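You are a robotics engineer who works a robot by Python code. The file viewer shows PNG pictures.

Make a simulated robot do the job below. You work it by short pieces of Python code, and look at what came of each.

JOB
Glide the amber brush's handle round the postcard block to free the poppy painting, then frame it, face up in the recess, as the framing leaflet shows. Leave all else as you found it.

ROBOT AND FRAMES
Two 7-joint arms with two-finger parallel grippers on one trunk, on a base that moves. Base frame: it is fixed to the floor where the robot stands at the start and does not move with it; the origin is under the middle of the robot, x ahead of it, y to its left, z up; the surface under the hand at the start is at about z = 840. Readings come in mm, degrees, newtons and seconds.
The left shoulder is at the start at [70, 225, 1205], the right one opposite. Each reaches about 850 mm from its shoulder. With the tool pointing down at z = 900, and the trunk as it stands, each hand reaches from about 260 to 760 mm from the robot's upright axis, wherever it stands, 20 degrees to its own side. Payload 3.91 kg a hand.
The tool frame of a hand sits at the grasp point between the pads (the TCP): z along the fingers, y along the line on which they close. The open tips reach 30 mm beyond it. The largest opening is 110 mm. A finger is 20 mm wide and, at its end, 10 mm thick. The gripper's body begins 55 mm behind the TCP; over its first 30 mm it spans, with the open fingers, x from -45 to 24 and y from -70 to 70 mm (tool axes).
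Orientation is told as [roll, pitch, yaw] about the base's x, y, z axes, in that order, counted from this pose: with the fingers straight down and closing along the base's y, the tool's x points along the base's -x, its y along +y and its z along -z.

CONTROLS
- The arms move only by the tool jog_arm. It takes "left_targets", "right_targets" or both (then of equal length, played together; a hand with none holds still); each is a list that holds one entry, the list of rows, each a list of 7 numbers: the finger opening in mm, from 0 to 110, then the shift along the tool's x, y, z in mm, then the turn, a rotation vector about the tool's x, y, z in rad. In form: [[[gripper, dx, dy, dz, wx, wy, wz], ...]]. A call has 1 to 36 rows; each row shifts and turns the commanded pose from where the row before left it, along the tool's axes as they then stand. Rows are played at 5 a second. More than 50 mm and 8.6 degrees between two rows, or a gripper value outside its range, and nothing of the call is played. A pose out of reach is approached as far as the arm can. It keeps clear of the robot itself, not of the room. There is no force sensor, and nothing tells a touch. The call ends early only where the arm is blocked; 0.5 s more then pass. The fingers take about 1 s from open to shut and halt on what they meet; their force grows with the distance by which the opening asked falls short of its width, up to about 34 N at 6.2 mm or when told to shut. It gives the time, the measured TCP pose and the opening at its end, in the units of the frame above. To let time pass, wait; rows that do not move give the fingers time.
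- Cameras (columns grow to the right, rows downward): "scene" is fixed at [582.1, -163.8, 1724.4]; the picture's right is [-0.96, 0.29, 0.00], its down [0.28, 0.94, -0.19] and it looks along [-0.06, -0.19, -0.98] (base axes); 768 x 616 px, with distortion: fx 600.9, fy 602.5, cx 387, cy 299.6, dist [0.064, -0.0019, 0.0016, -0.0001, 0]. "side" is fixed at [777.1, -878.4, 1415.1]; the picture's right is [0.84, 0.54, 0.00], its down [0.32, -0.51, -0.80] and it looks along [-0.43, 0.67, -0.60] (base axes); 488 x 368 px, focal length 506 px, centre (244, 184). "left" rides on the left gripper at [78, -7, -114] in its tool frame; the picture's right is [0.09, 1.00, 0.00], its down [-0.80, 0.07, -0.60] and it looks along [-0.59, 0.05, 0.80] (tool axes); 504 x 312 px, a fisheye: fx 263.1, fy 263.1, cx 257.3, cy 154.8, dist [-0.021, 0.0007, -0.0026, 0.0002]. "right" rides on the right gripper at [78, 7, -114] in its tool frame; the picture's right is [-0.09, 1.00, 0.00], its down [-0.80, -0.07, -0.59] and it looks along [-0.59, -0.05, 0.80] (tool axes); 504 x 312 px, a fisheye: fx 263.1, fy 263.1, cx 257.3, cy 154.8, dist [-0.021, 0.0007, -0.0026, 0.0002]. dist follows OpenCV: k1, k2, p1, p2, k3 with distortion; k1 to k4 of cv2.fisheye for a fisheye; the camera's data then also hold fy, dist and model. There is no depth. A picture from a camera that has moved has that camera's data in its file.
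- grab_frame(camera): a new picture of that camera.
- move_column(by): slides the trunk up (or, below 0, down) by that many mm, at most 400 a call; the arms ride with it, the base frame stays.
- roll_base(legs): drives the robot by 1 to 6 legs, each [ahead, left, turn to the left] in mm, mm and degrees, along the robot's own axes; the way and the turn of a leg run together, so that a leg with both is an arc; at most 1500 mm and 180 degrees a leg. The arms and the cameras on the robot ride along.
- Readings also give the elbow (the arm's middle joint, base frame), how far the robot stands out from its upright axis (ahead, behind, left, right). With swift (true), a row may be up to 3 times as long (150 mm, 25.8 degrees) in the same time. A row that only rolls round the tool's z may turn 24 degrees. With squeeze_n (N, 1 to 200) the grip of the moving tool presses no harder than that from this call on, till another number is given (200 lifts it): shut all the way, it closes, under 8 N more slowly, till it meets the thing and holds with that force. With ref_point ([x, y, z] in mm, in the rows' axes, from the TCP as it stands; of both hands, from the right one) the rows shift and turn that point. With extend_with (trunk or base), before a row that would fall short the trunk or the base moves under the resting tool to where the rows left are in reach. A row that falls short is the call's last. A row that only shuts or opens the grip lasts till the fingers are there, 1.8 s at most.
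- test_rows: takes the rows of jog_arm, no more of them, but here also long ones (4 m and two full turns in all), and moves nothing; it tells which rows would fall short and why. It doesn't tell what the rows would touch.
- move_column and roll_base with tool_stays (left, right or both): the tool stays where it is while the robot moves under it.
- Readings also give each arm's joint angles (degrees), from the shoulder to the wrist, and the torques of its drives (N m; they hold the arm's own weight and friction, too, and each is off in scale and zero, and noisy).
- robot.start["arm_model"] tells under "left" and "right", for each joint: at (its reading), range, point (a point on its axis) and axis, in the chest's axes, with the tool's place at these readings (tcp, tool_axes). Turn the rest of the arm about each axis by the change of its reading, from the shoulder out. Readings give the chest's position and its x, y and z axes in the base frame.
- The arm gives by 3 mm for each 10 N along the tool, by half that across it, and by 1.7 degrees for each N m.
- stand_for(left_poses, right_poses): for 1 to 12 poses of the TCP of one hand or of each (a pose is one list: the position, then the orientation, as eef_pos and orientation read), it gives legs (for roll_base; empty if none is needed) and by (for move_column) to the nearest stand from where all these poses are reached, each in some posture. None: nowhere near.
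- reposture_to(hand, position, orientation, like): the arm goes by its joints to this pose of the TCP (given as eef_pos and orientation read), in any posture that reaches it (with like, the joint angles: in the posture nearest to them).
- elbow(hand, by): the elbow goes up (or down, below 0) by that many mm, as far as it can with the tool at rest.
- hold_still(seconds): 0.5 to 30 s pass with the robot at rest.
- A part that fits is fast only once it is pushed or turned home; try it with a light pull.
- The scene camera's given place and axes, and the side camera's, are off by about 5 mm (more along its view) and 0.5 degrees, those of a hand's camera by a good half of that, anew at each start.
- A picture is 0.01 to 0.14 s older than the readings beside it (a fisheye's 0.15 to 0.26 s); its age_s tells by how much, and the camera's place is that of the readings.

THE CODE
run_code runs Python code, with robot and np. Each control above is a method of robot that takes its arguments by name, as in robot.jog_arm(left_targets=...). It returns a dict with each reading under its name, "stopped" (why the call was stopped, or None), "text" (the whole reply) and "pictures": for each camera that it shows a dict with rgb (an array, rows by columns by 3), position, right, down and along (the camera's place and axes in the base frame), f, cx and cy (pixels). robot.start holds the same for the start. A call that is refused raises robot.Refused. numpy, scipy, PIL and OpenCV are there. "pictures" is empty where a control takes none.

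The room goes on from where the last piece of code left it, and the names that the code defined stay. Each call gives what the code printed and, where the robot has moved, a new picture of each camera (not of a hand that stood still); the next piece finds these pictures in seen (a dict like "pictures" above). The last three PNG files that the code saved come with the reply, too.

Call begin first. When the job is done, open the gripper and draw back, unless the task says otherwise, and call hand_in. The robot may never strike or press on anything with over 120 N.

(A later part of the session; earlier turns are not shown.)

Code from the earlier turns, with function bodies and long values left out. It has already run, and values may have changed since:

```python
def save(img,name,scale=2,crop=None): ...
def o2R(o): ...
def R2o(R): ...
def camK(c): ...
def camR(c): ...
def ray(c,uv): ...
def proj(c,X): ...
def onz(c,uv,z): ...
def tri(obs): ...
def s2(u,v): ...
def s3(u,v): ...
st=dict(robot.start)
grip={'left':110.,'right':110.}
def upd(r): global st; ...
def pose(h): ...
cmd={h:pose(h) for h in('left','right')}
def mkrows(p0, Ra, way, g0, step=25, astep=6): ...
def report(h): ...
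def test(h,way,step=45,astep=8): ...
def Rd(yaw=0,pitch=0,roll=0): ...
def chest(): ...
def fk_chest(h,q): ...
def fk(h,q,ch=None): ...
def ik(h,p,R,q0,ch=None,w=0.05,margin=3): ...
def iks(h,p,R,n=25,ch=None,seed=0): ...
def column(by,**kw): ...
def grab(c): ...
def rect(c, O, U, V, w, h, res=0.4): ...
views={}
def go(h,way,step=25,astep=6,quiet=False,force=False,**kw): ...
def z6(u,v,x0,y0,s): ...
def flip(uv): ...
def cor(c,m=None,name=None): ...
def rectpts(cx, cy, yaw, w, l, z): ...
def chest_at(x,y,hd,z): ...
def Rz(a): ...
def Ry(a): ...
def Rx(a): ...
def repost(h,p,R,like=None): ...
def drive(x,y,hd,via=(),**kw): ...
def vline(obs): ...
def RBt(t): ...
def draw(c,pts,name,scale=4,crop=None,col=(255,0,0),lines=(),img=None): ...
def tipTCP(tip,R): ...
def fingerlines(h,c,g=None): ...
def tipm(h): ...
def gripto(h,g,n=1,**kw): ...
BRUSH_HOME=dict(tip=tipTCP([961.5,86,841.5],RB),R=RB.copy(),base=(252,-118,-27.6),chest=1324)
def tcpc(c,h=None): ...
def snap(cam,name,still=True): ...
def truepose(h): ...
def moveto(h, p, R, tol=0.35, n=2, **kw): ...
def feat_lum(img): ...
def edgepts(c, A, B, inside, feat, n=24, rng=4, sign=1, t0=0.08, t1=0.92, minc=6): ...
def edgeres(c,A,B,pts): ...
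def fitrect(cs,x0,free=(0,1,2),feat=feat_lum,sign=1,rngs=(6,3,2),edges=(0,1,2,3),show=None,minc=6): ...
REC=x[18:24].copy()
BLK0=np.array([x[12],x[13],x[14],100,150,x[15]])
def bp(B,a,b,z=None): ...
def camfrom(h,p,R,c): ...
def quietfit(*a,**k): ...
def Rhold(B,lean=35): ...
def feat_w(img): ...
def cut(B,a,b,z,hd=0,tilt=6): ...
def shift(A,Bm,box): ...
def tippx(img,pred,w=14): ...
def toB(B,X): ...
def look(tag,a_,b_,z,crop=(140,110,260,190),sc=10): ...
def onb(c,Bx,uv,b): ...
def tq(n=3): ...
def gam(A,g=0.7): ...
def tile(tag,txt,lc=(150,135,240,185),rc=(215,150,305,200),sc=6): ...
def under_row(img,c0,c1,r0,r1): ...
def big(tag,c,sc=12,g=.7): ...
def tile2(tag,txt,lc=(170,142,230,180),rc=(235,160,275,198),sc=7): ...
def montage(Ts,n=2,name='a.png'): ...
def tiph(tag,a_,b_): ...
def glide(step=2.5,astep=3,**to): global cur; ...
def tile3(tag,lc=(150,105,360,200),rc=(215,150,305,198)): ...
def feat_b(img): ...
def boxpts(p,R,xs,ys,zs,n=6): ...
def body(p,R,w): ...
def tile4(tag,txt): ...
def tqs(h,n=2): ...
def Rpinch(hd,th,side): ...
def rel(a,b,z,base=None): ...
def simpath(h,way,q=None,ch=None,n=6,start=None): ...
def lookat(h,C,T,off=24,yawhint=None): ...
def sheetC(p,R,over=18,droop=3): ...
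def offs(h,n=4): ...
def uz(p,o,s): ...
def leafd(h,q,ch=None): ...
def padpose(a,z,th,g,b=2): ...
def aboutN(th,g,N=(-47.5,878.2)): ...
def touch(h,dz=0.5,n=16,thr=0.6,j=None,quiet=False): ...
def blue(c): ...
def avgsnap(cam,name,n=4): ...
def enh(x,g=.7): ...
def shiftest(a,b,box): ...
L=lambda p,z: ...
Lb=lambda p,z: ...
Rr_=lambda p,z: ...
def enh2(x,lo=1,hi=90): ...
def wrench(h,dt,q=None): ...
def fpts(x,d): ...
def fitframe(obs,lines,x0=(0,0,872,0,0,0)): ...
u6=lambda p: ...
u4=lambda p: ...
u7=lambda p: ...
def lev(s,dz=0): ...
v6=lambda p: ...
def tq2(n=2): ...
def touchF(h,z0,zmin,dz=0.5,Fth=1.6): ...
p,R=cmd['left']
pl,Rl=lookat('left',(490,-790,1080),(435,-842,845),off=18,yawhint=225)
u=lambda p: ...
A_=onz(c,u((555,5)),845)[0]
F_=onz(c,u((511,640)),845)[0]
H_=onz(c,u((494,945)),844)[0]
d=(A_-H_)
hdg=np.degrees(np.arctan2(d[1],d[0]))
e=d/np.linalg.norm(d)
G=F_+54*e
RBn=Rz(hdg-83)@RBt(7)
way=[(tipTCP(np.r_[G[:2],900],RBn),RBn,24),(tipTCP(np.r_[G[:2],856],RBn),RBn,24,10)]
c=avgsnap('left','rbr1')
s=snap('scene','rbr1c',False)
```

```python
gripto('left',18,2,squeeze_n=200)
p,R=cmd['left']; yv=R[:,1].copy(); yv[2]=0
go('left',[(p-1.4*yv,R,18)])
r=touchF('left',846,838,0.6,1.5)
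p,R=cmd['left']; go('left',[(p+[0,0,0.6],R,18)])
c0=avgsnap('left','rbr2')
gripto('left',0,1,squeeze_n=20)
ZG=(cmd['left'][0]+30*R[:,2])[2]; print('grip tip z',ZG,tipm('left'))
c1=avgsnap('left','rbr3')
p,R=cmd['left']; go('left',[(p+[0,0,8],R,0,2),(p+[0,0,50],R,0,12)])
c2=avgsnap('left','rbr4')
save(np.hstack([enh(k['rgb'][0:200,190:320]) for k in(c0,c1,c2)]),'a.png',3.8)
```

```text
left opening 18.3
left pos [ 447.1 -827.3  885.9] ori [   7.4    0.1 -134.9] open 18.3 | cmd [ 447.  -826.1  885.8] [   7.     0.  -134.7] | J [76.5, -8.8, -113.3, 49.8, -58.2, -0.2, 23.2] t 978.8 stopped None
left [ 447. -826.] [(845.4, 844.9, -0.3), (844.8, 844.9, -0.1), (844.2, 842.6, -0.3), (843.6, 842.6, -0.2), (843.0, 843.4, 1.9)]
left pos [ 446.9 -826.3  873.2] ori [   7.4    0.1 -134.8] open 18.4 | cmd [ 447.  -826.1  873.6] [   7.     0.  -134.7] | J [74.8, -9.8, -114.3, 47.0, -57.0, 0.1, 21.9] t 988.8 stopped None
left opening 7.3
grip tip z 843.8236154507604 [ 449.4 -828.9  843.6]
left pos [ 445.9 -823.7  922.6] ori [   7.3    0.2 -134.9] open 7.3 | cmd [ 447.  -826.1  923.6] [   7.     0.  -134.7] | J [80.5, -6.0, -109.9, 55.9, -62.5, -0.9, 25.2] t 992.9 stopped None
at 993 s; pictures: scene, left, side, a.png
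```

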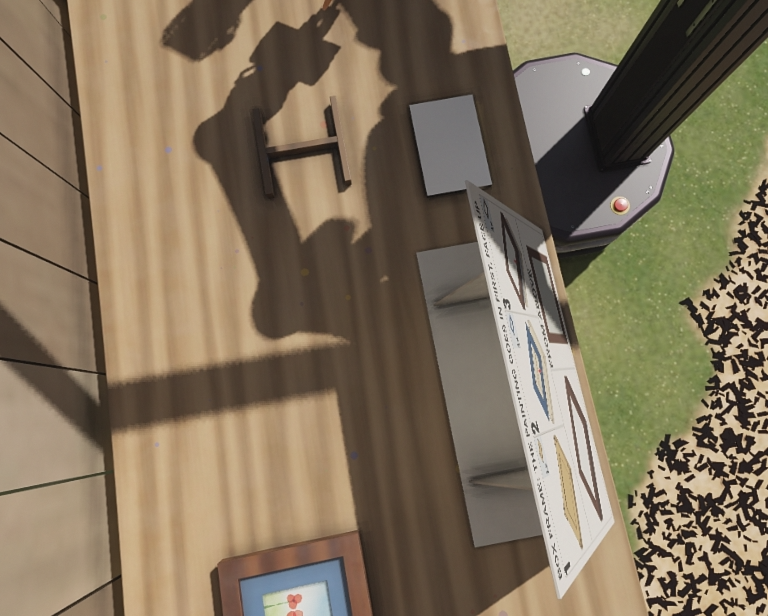

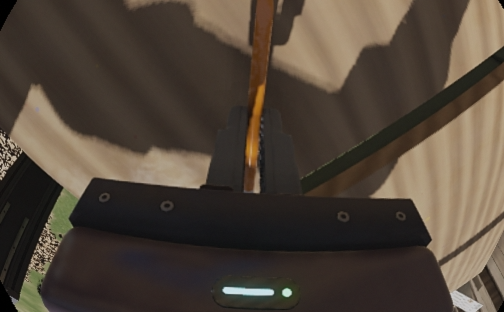

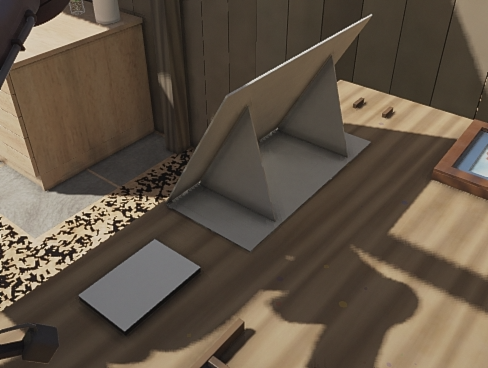

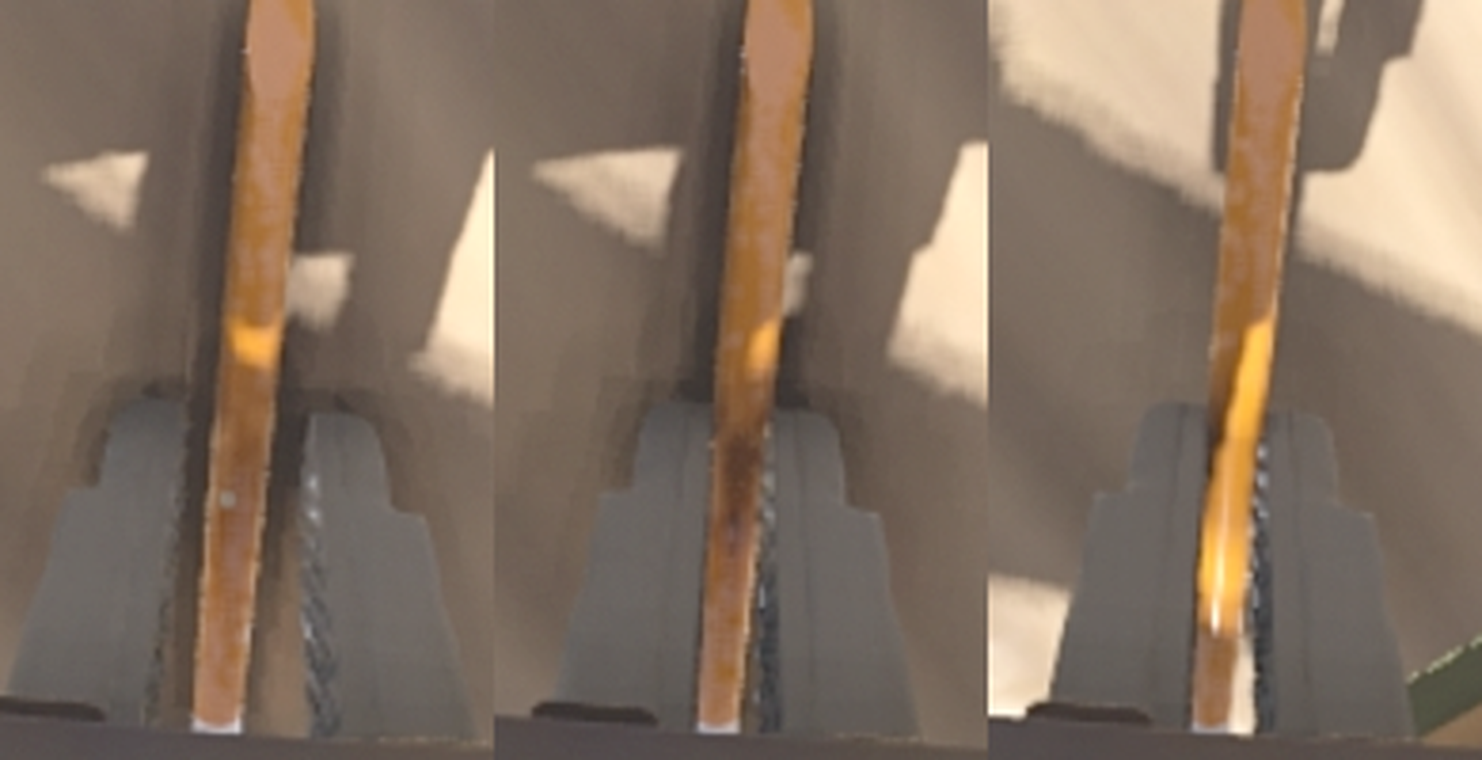

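```python
way=[(np.array([440,-700,1010.]),Rz(-20)@RBt(7),0),(rel(430,270,1105),RBt(7),0)]
simpath('left',way); go('left',way,step=20,astep=4)
column(85)
print(cmd['left'][0],cmd['right'][0],st['left_opening'])
drive(228,-132,-6,via=[(-20,-140)])
print(cmd['left'][0],cmd['right'][0],st['left_opening'])
drive(250,-120,-27)
print(cmd['left'][0],cmd['right'][0],st['left_opening'],st['left_elbow'],st['right_elbow'])
```

```text
[ 440. -700. 1010.] [  89.   20. -102.   87.  -73.   -5.   46.] 0.0 elbow [ 317. -423. 1335.]
[ 380. -467. 1105.] [ 110.   65. -109.  120.  -81.    1.   53.] 0.0 elbow [ 186. -229. 1389.]
left pos [ 380.4 -467.1 1103.6] ori [  7.2  -0.4 -97. ] open 7.3 | cmd [ 380.3 -466.6 1105. ] [  7.  -0. -97.] | J [117.1, 64.7, -116.4, 121.5, -78.2, 3.0, 54.1] t 998.7 stopped None
col [-68.3, -693.8, 1426.4] None [-923.0, 17.0]
[ 379.5 -466.7 1187.5] [  299.9 -1062.   1184.5] 7.3
base [241.4, -138.3, -6.0] stopped None chest [242.1, -139.3, 1425.7]
[ 691.6   90.5 1189.6] [ 610.9 -506.4 1186.2] 7.3
base [252.5, -118.4, -27.1] stopped None chest [255.9, -119.6, 1425.3]
[ 754.5  -68.3 1188.8] [ 463.9 -596.  1185.7] 7.3 [653.0, 222.9, 1490.7] [177.3, -646.2, 1482.4]
at 1008 s; pictures: scene, right, left, side
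```

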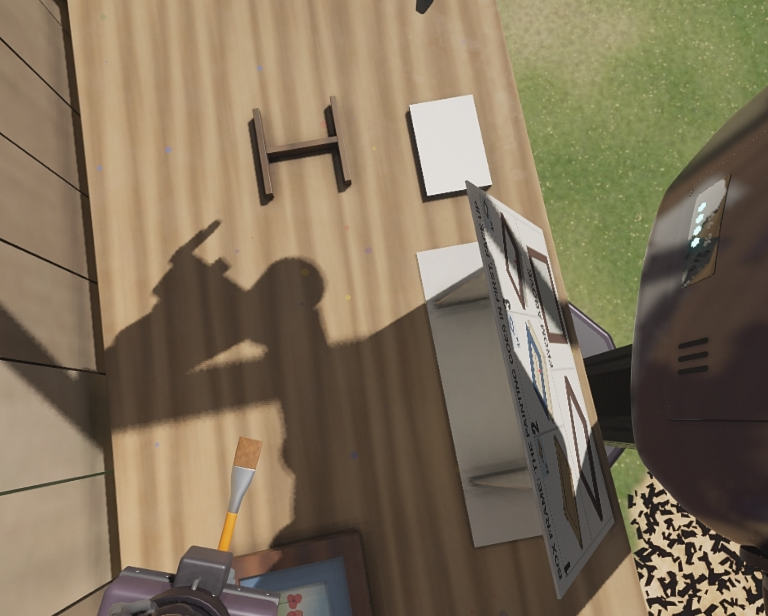

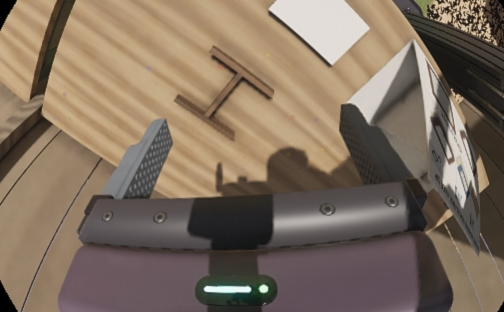

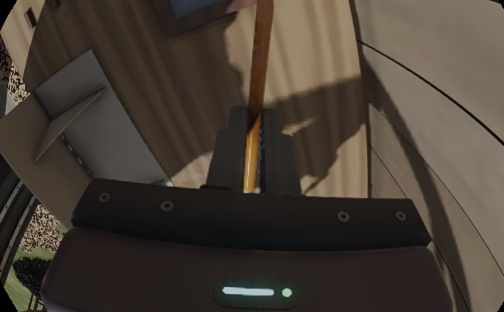

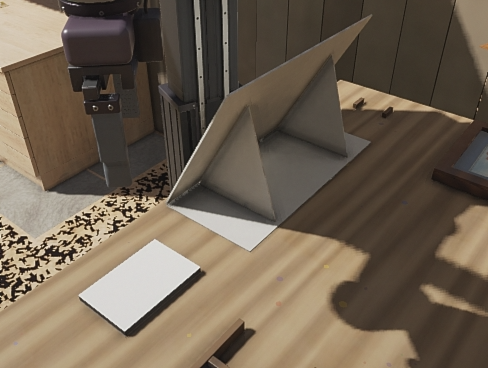

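```python
column(-100)
RB=RBt(7)
way=[(np.array([880,60,1010.]),RB,0),(tipTCP((925,90,905),RB),RB,0,18),(tipTCP((945,88,875),RB),RB,0,10),(tipTCP((959.5,86.3,856),RB),RB,0,5)]
q=simpath('left',way); print(leafd('left',q)); go('left',way,step=22,astep=4)
c=avgsnap('left','rbr5'); k=cor(views['br3'])
save(np.hstack([enh(k['rgb'][0:200,120:420]),enh(c['rgb'][0:200,120:420])]),'a.png',2.6); print(tipm('left'))
```

```text
col [252.9, -120.9, 1328.8] None [-821.0, 119.0]
[ 880.   60. 1010.] [ 110.   70. -126.   92.  -67.    1.   41.] 0.0 elbow [ 644.  246. 1356.]
[921.  90. 935.] [  98.   63. -129.   76.  -54.    7.   35.] 0.0 elbow [ 668.  215. 1335.]
[941.  88. 905.] [  91.   57. -129.   66.  -49.   11.   35.] 0.0 elbow [ 684.  188. 1319.]
[956.  87. 886.] [  87.   53. -129.   59.  -46.   14.   35.] 0.0 elbow [ 693.  167. 1305.]
(225, [497.0, 90.0, 1325.0])
left pos [954.6  85.6 885.9] ori [  7.   -0.3 -97.1] open 7.3 | cmd [955.9  86.7 885.8] [  7.  -0. -97.] | J [84.5, 54.6, -123.0, 59.2, -48.7, 11.8, 31.9] t 1015.6 stopped None
[959.1  84.6 854.9]
at 1016 s; pictures: scene, right, left, side, a.png
```

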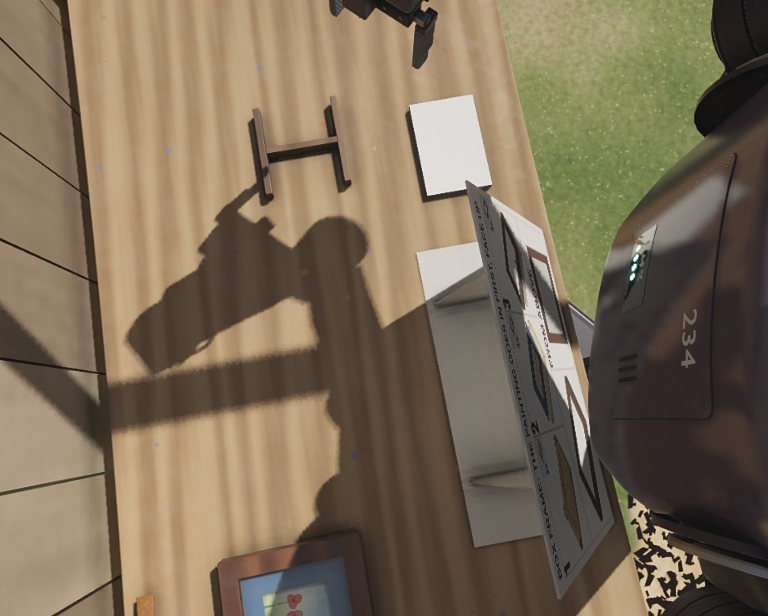

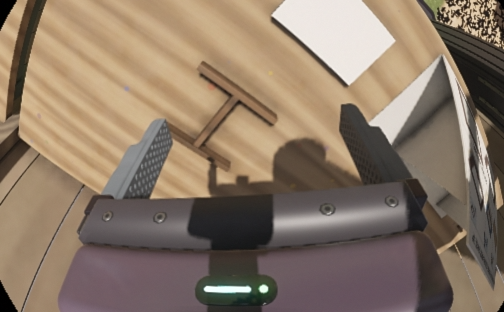

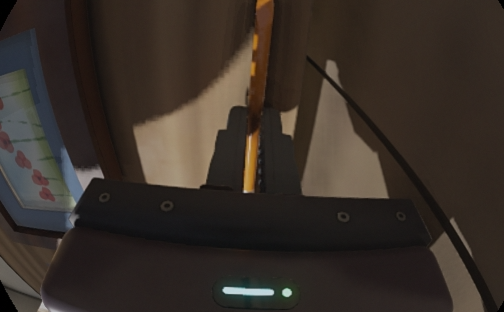

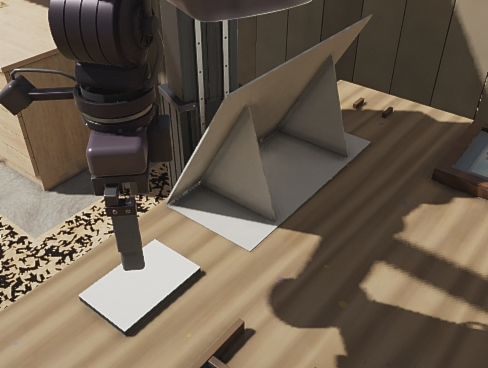

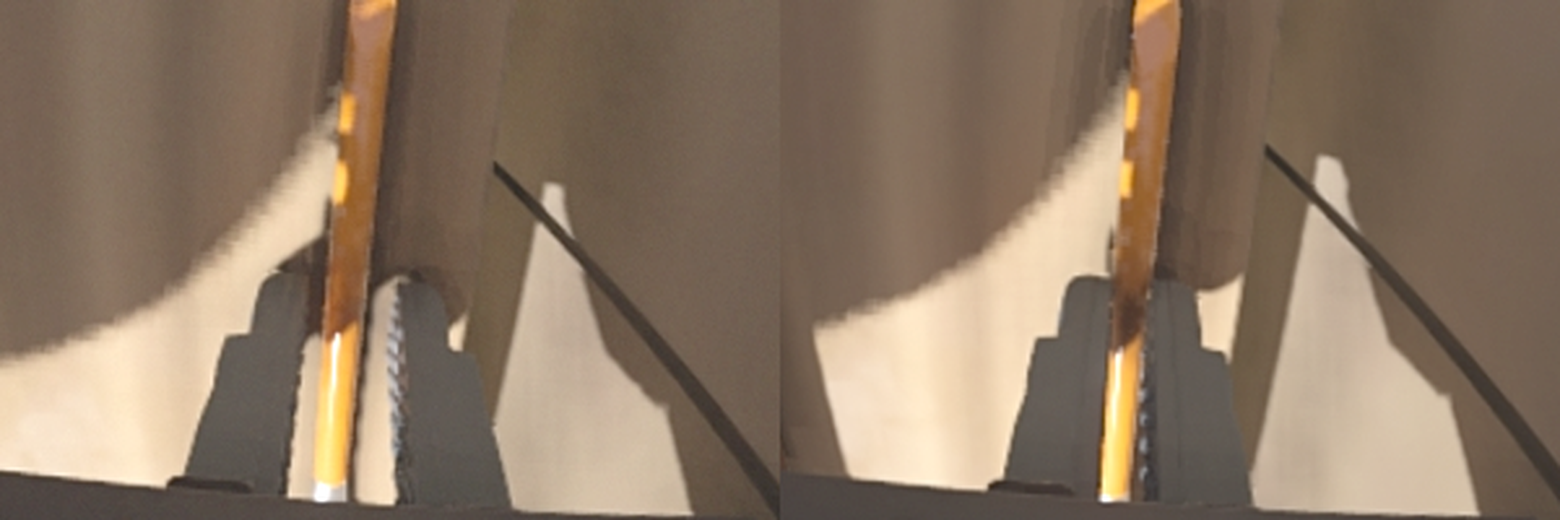

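```python
r=touchF('left',849,840,0.6,1.2)
p,R=cmd['left']; go('left',[(p+[0,0,0.4],R,0)],quiet=True)
r=upd(robot.jog_arm(left_targets=[[[float(g),0,0,0,0,0,0] for g in (12,12,12,16,18,18)]],squeeze_n=200)); grip['left']=18.
c0=avgsnap('left','rbr6')
go('left',[(p+[-1,0,18],R,18,3),(p+[-25,0,60],R,18,10),(p+[-70,20,130],R,18,20)])
c1=avgsnap('left','rbr7')
save(np.hstack([enh(c0['rgb'][0:200,120:420]),enh(c1['rgb'][0:200,120:420])]),'a.png',2.6)
s=snap('scene','endc',False); S0=robot.start['pictures']['scene']
save(np.hstack([S0['rgb'][540:616,100:240],s['rgb'][540:616,100:240]]),'b.png',5)
```

```text
left [956.  87.] [(844.2, 843.2, -0.5), (843.6, 843.4, -0.4), (843.0, 842.2, 0.1), (842.4, 843.1, 0.8), (841.8, 842.8, 1.5)]
left pos [ 886.6  105.6 1000.4] ori [  7.    0.  -97.2] open 18.3 | cmd [ 885.9  106.7 1001.8] [  7.  -0. -97.] | J [102.3, 77.0, -116.8, 89.1, -69.0, -0.8, 32.1] t 1041.9 stopped None
at 1042 s; pictures: scene, left, side, a.png, b.png
```

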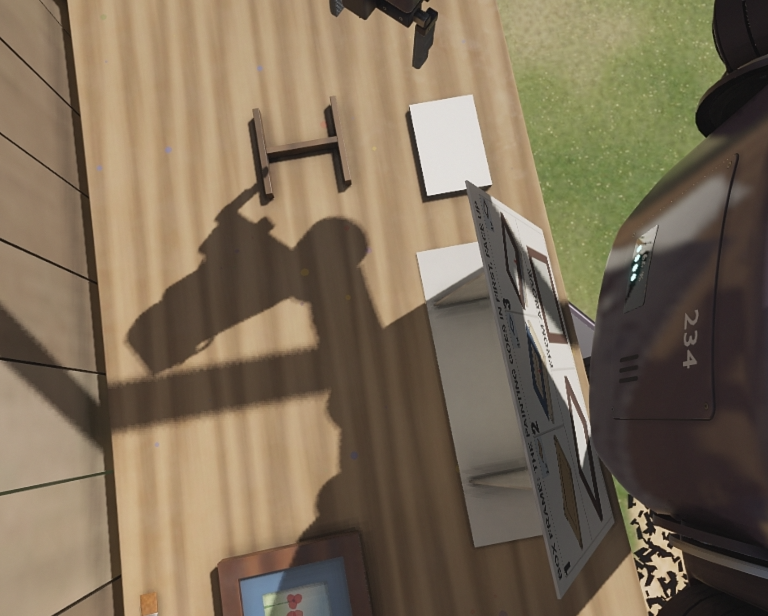

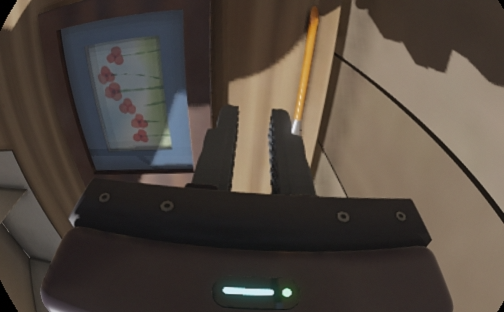

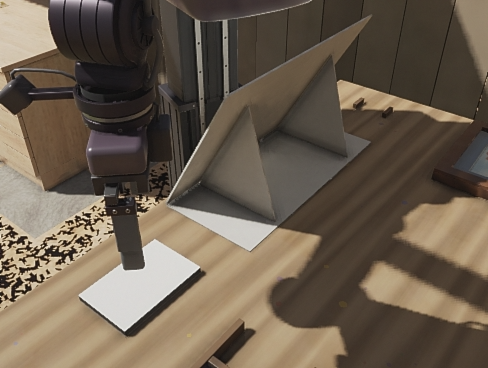

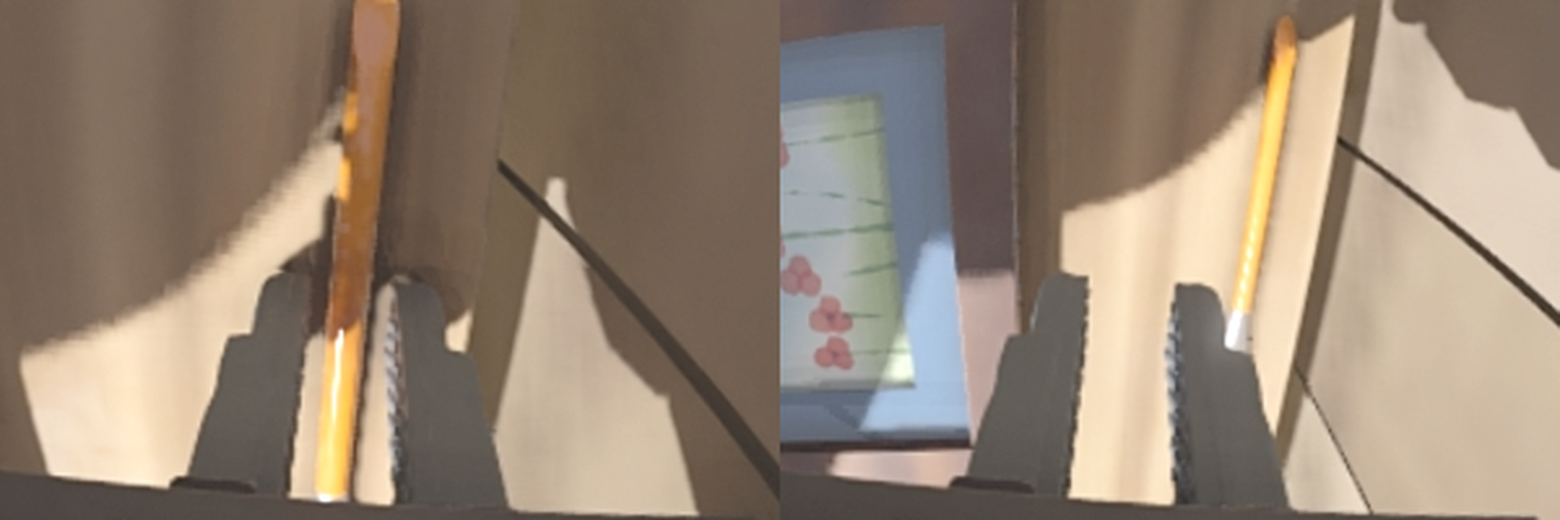

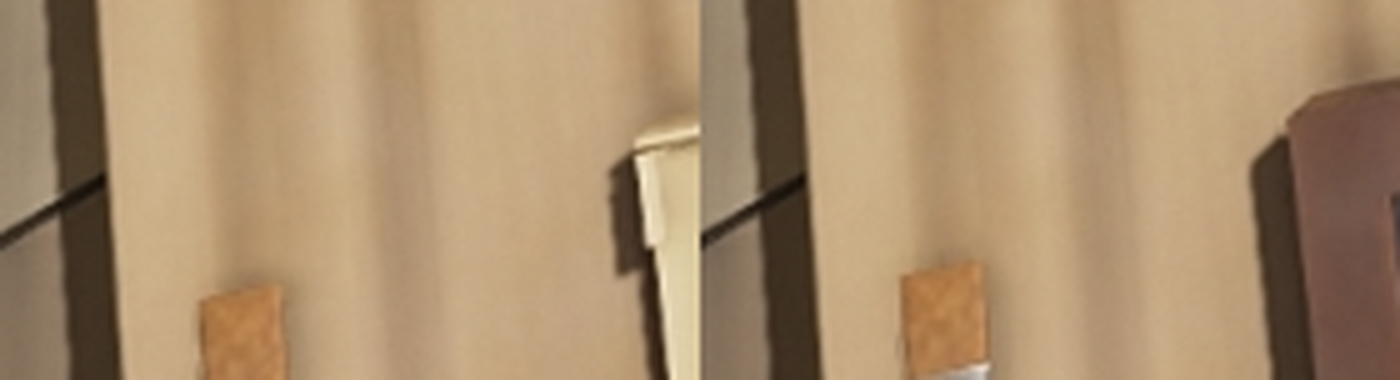

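```python
pl,Rl=lookat('left',bp(REC,10,130,1130),bp(REC,10,10,860),off=20,yawhint=-95.3)
go('left',[(np.array([830,120,1010.]),Rd(-96),18),(pl,Rl,110)])
c=avgsnap('left','final'); save(enh(c['rgb'][0:200,120:420]),'a.png',4.5)
go('left',[(rel(430,270,1095),Rd(-110),110)])
column(95)
x,y,hd=st['robot x, y, heading']
drive(x,y,-6)
drive(-130,-110,-6)
print(cmd['left'][0],cmd['right'][0],st['left_opening'],st['right_opening'])
s=snap('scene','endc'); d=snap('side','ends',False)
save(np.hstack([S0['rgb'],s['rgb']]),'b.png',1); save(np.hstack([robot.start['pictures']['side']['rgb'],d['rgb']]),'c.png',1.6)
```

```text
left pos [ 783.8  126.  1021.5] ori [  0.1  -4.  -95.5] open 110.0 | cmd [ 784.3  126.5 1021.7] [ -0.   -4.  -95.3] | J [104.4, 93.1, -111.7, 106.7, -80.7, 0.3, 35.1] t 1044.5 stopped None
left pos [ 758.7  -75.3 1092.4] ori [   0.1   -0.2 -110.1] open 110.0 | cmd [ 758.3  -74.  1095. ] [   0.    0. -110.] | J [120.4, 58.1, -121.0, 115.1, -79.0, 12.0, 61.0] t 1047.9 stopped None
col [254.8, -121.4, 1420.9] None [-916.0, 24.0]
base [250.3, -119.0, -6.3] stopped None chest [254.0, -120.5, 1419.9]
base [-138.6, -111.0, -6.1] stopped None chest [-131.8, -110.7, 1421.6]
[ 320.5  114.1 1189. ] [ 234.7 -480.6 1181.2] 110.0 109.4
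at 1055 s; pictures: scene, right, left, side, a.png, b.png, c.png
```

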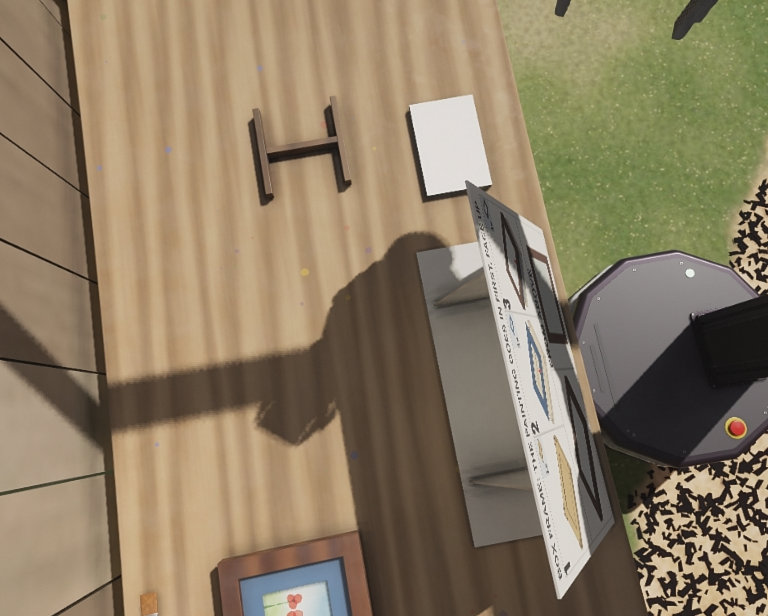

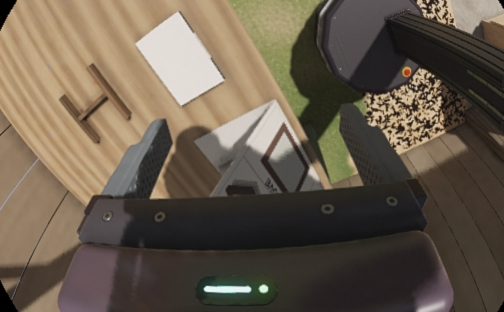

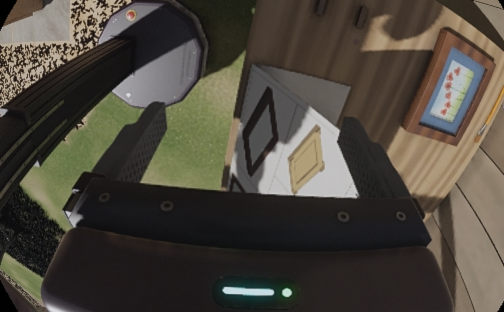

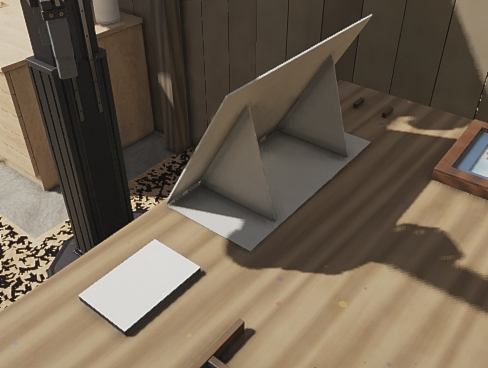

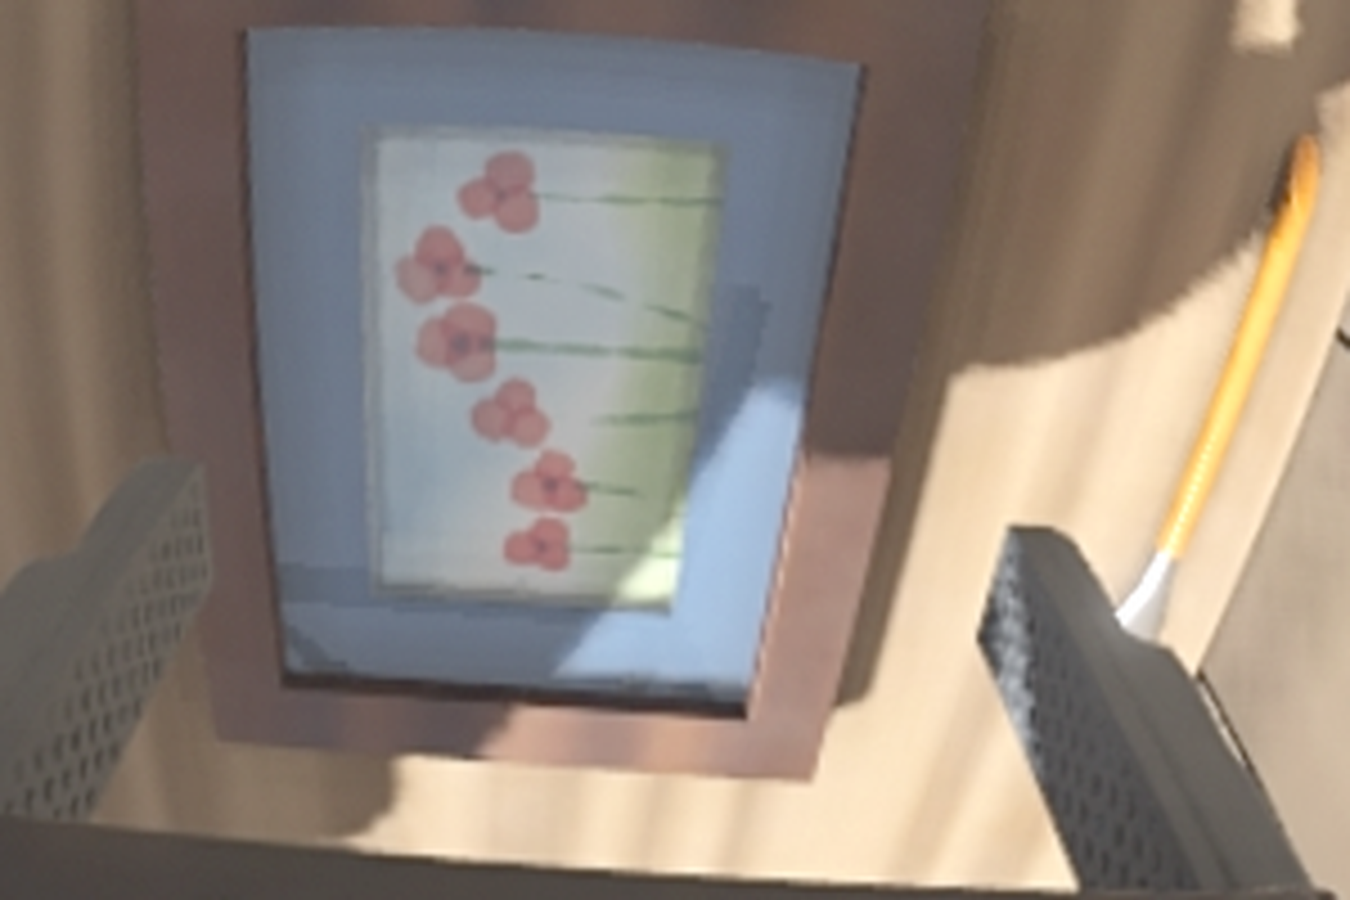

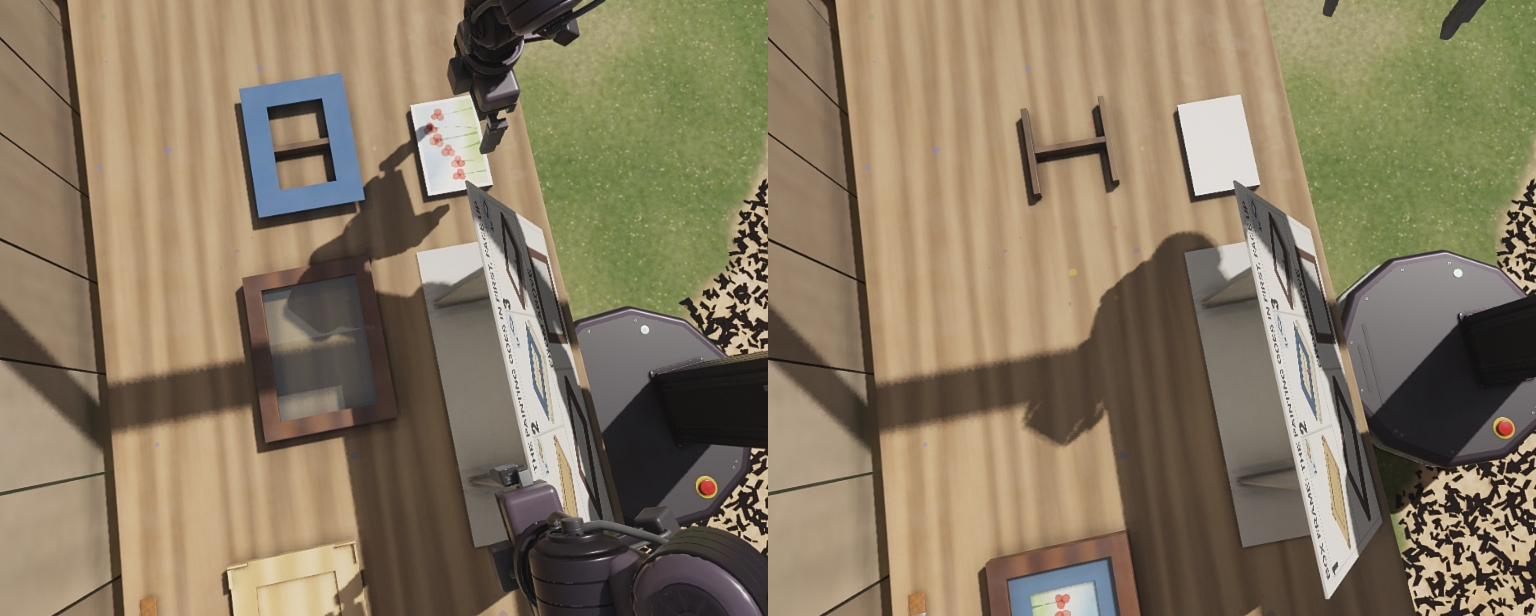

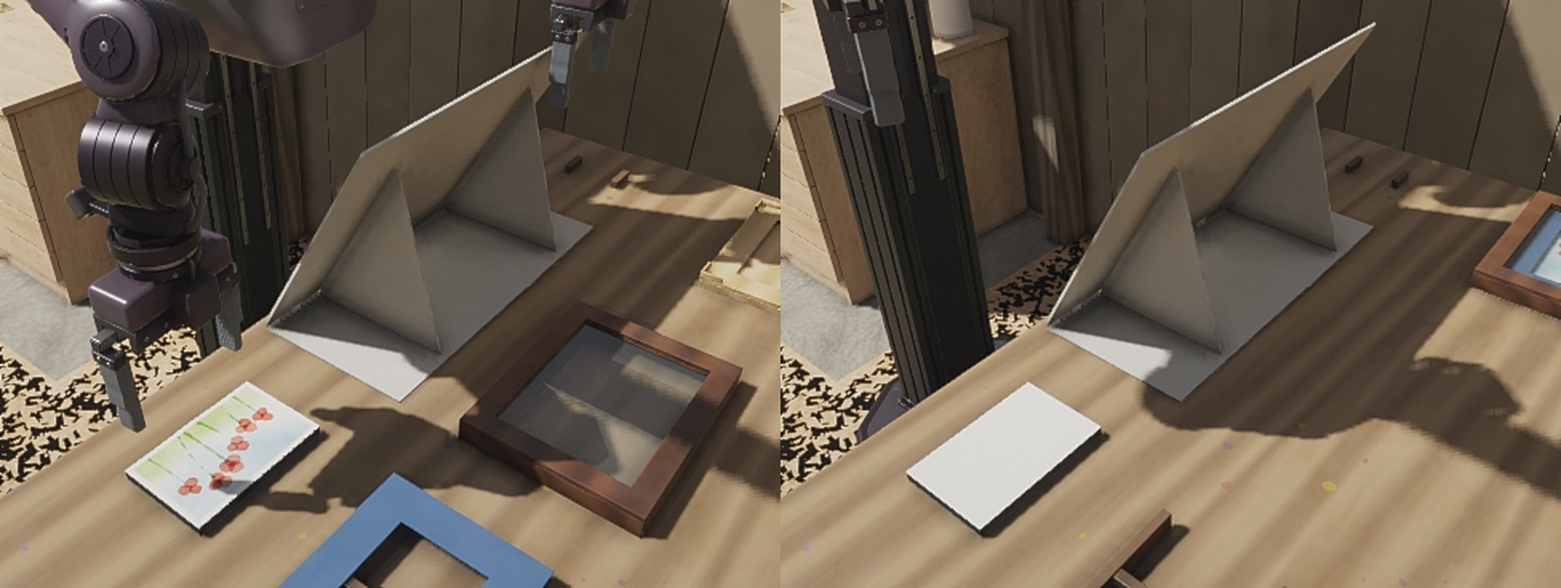

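Request:
hand_in()

```text
Handed in.
```

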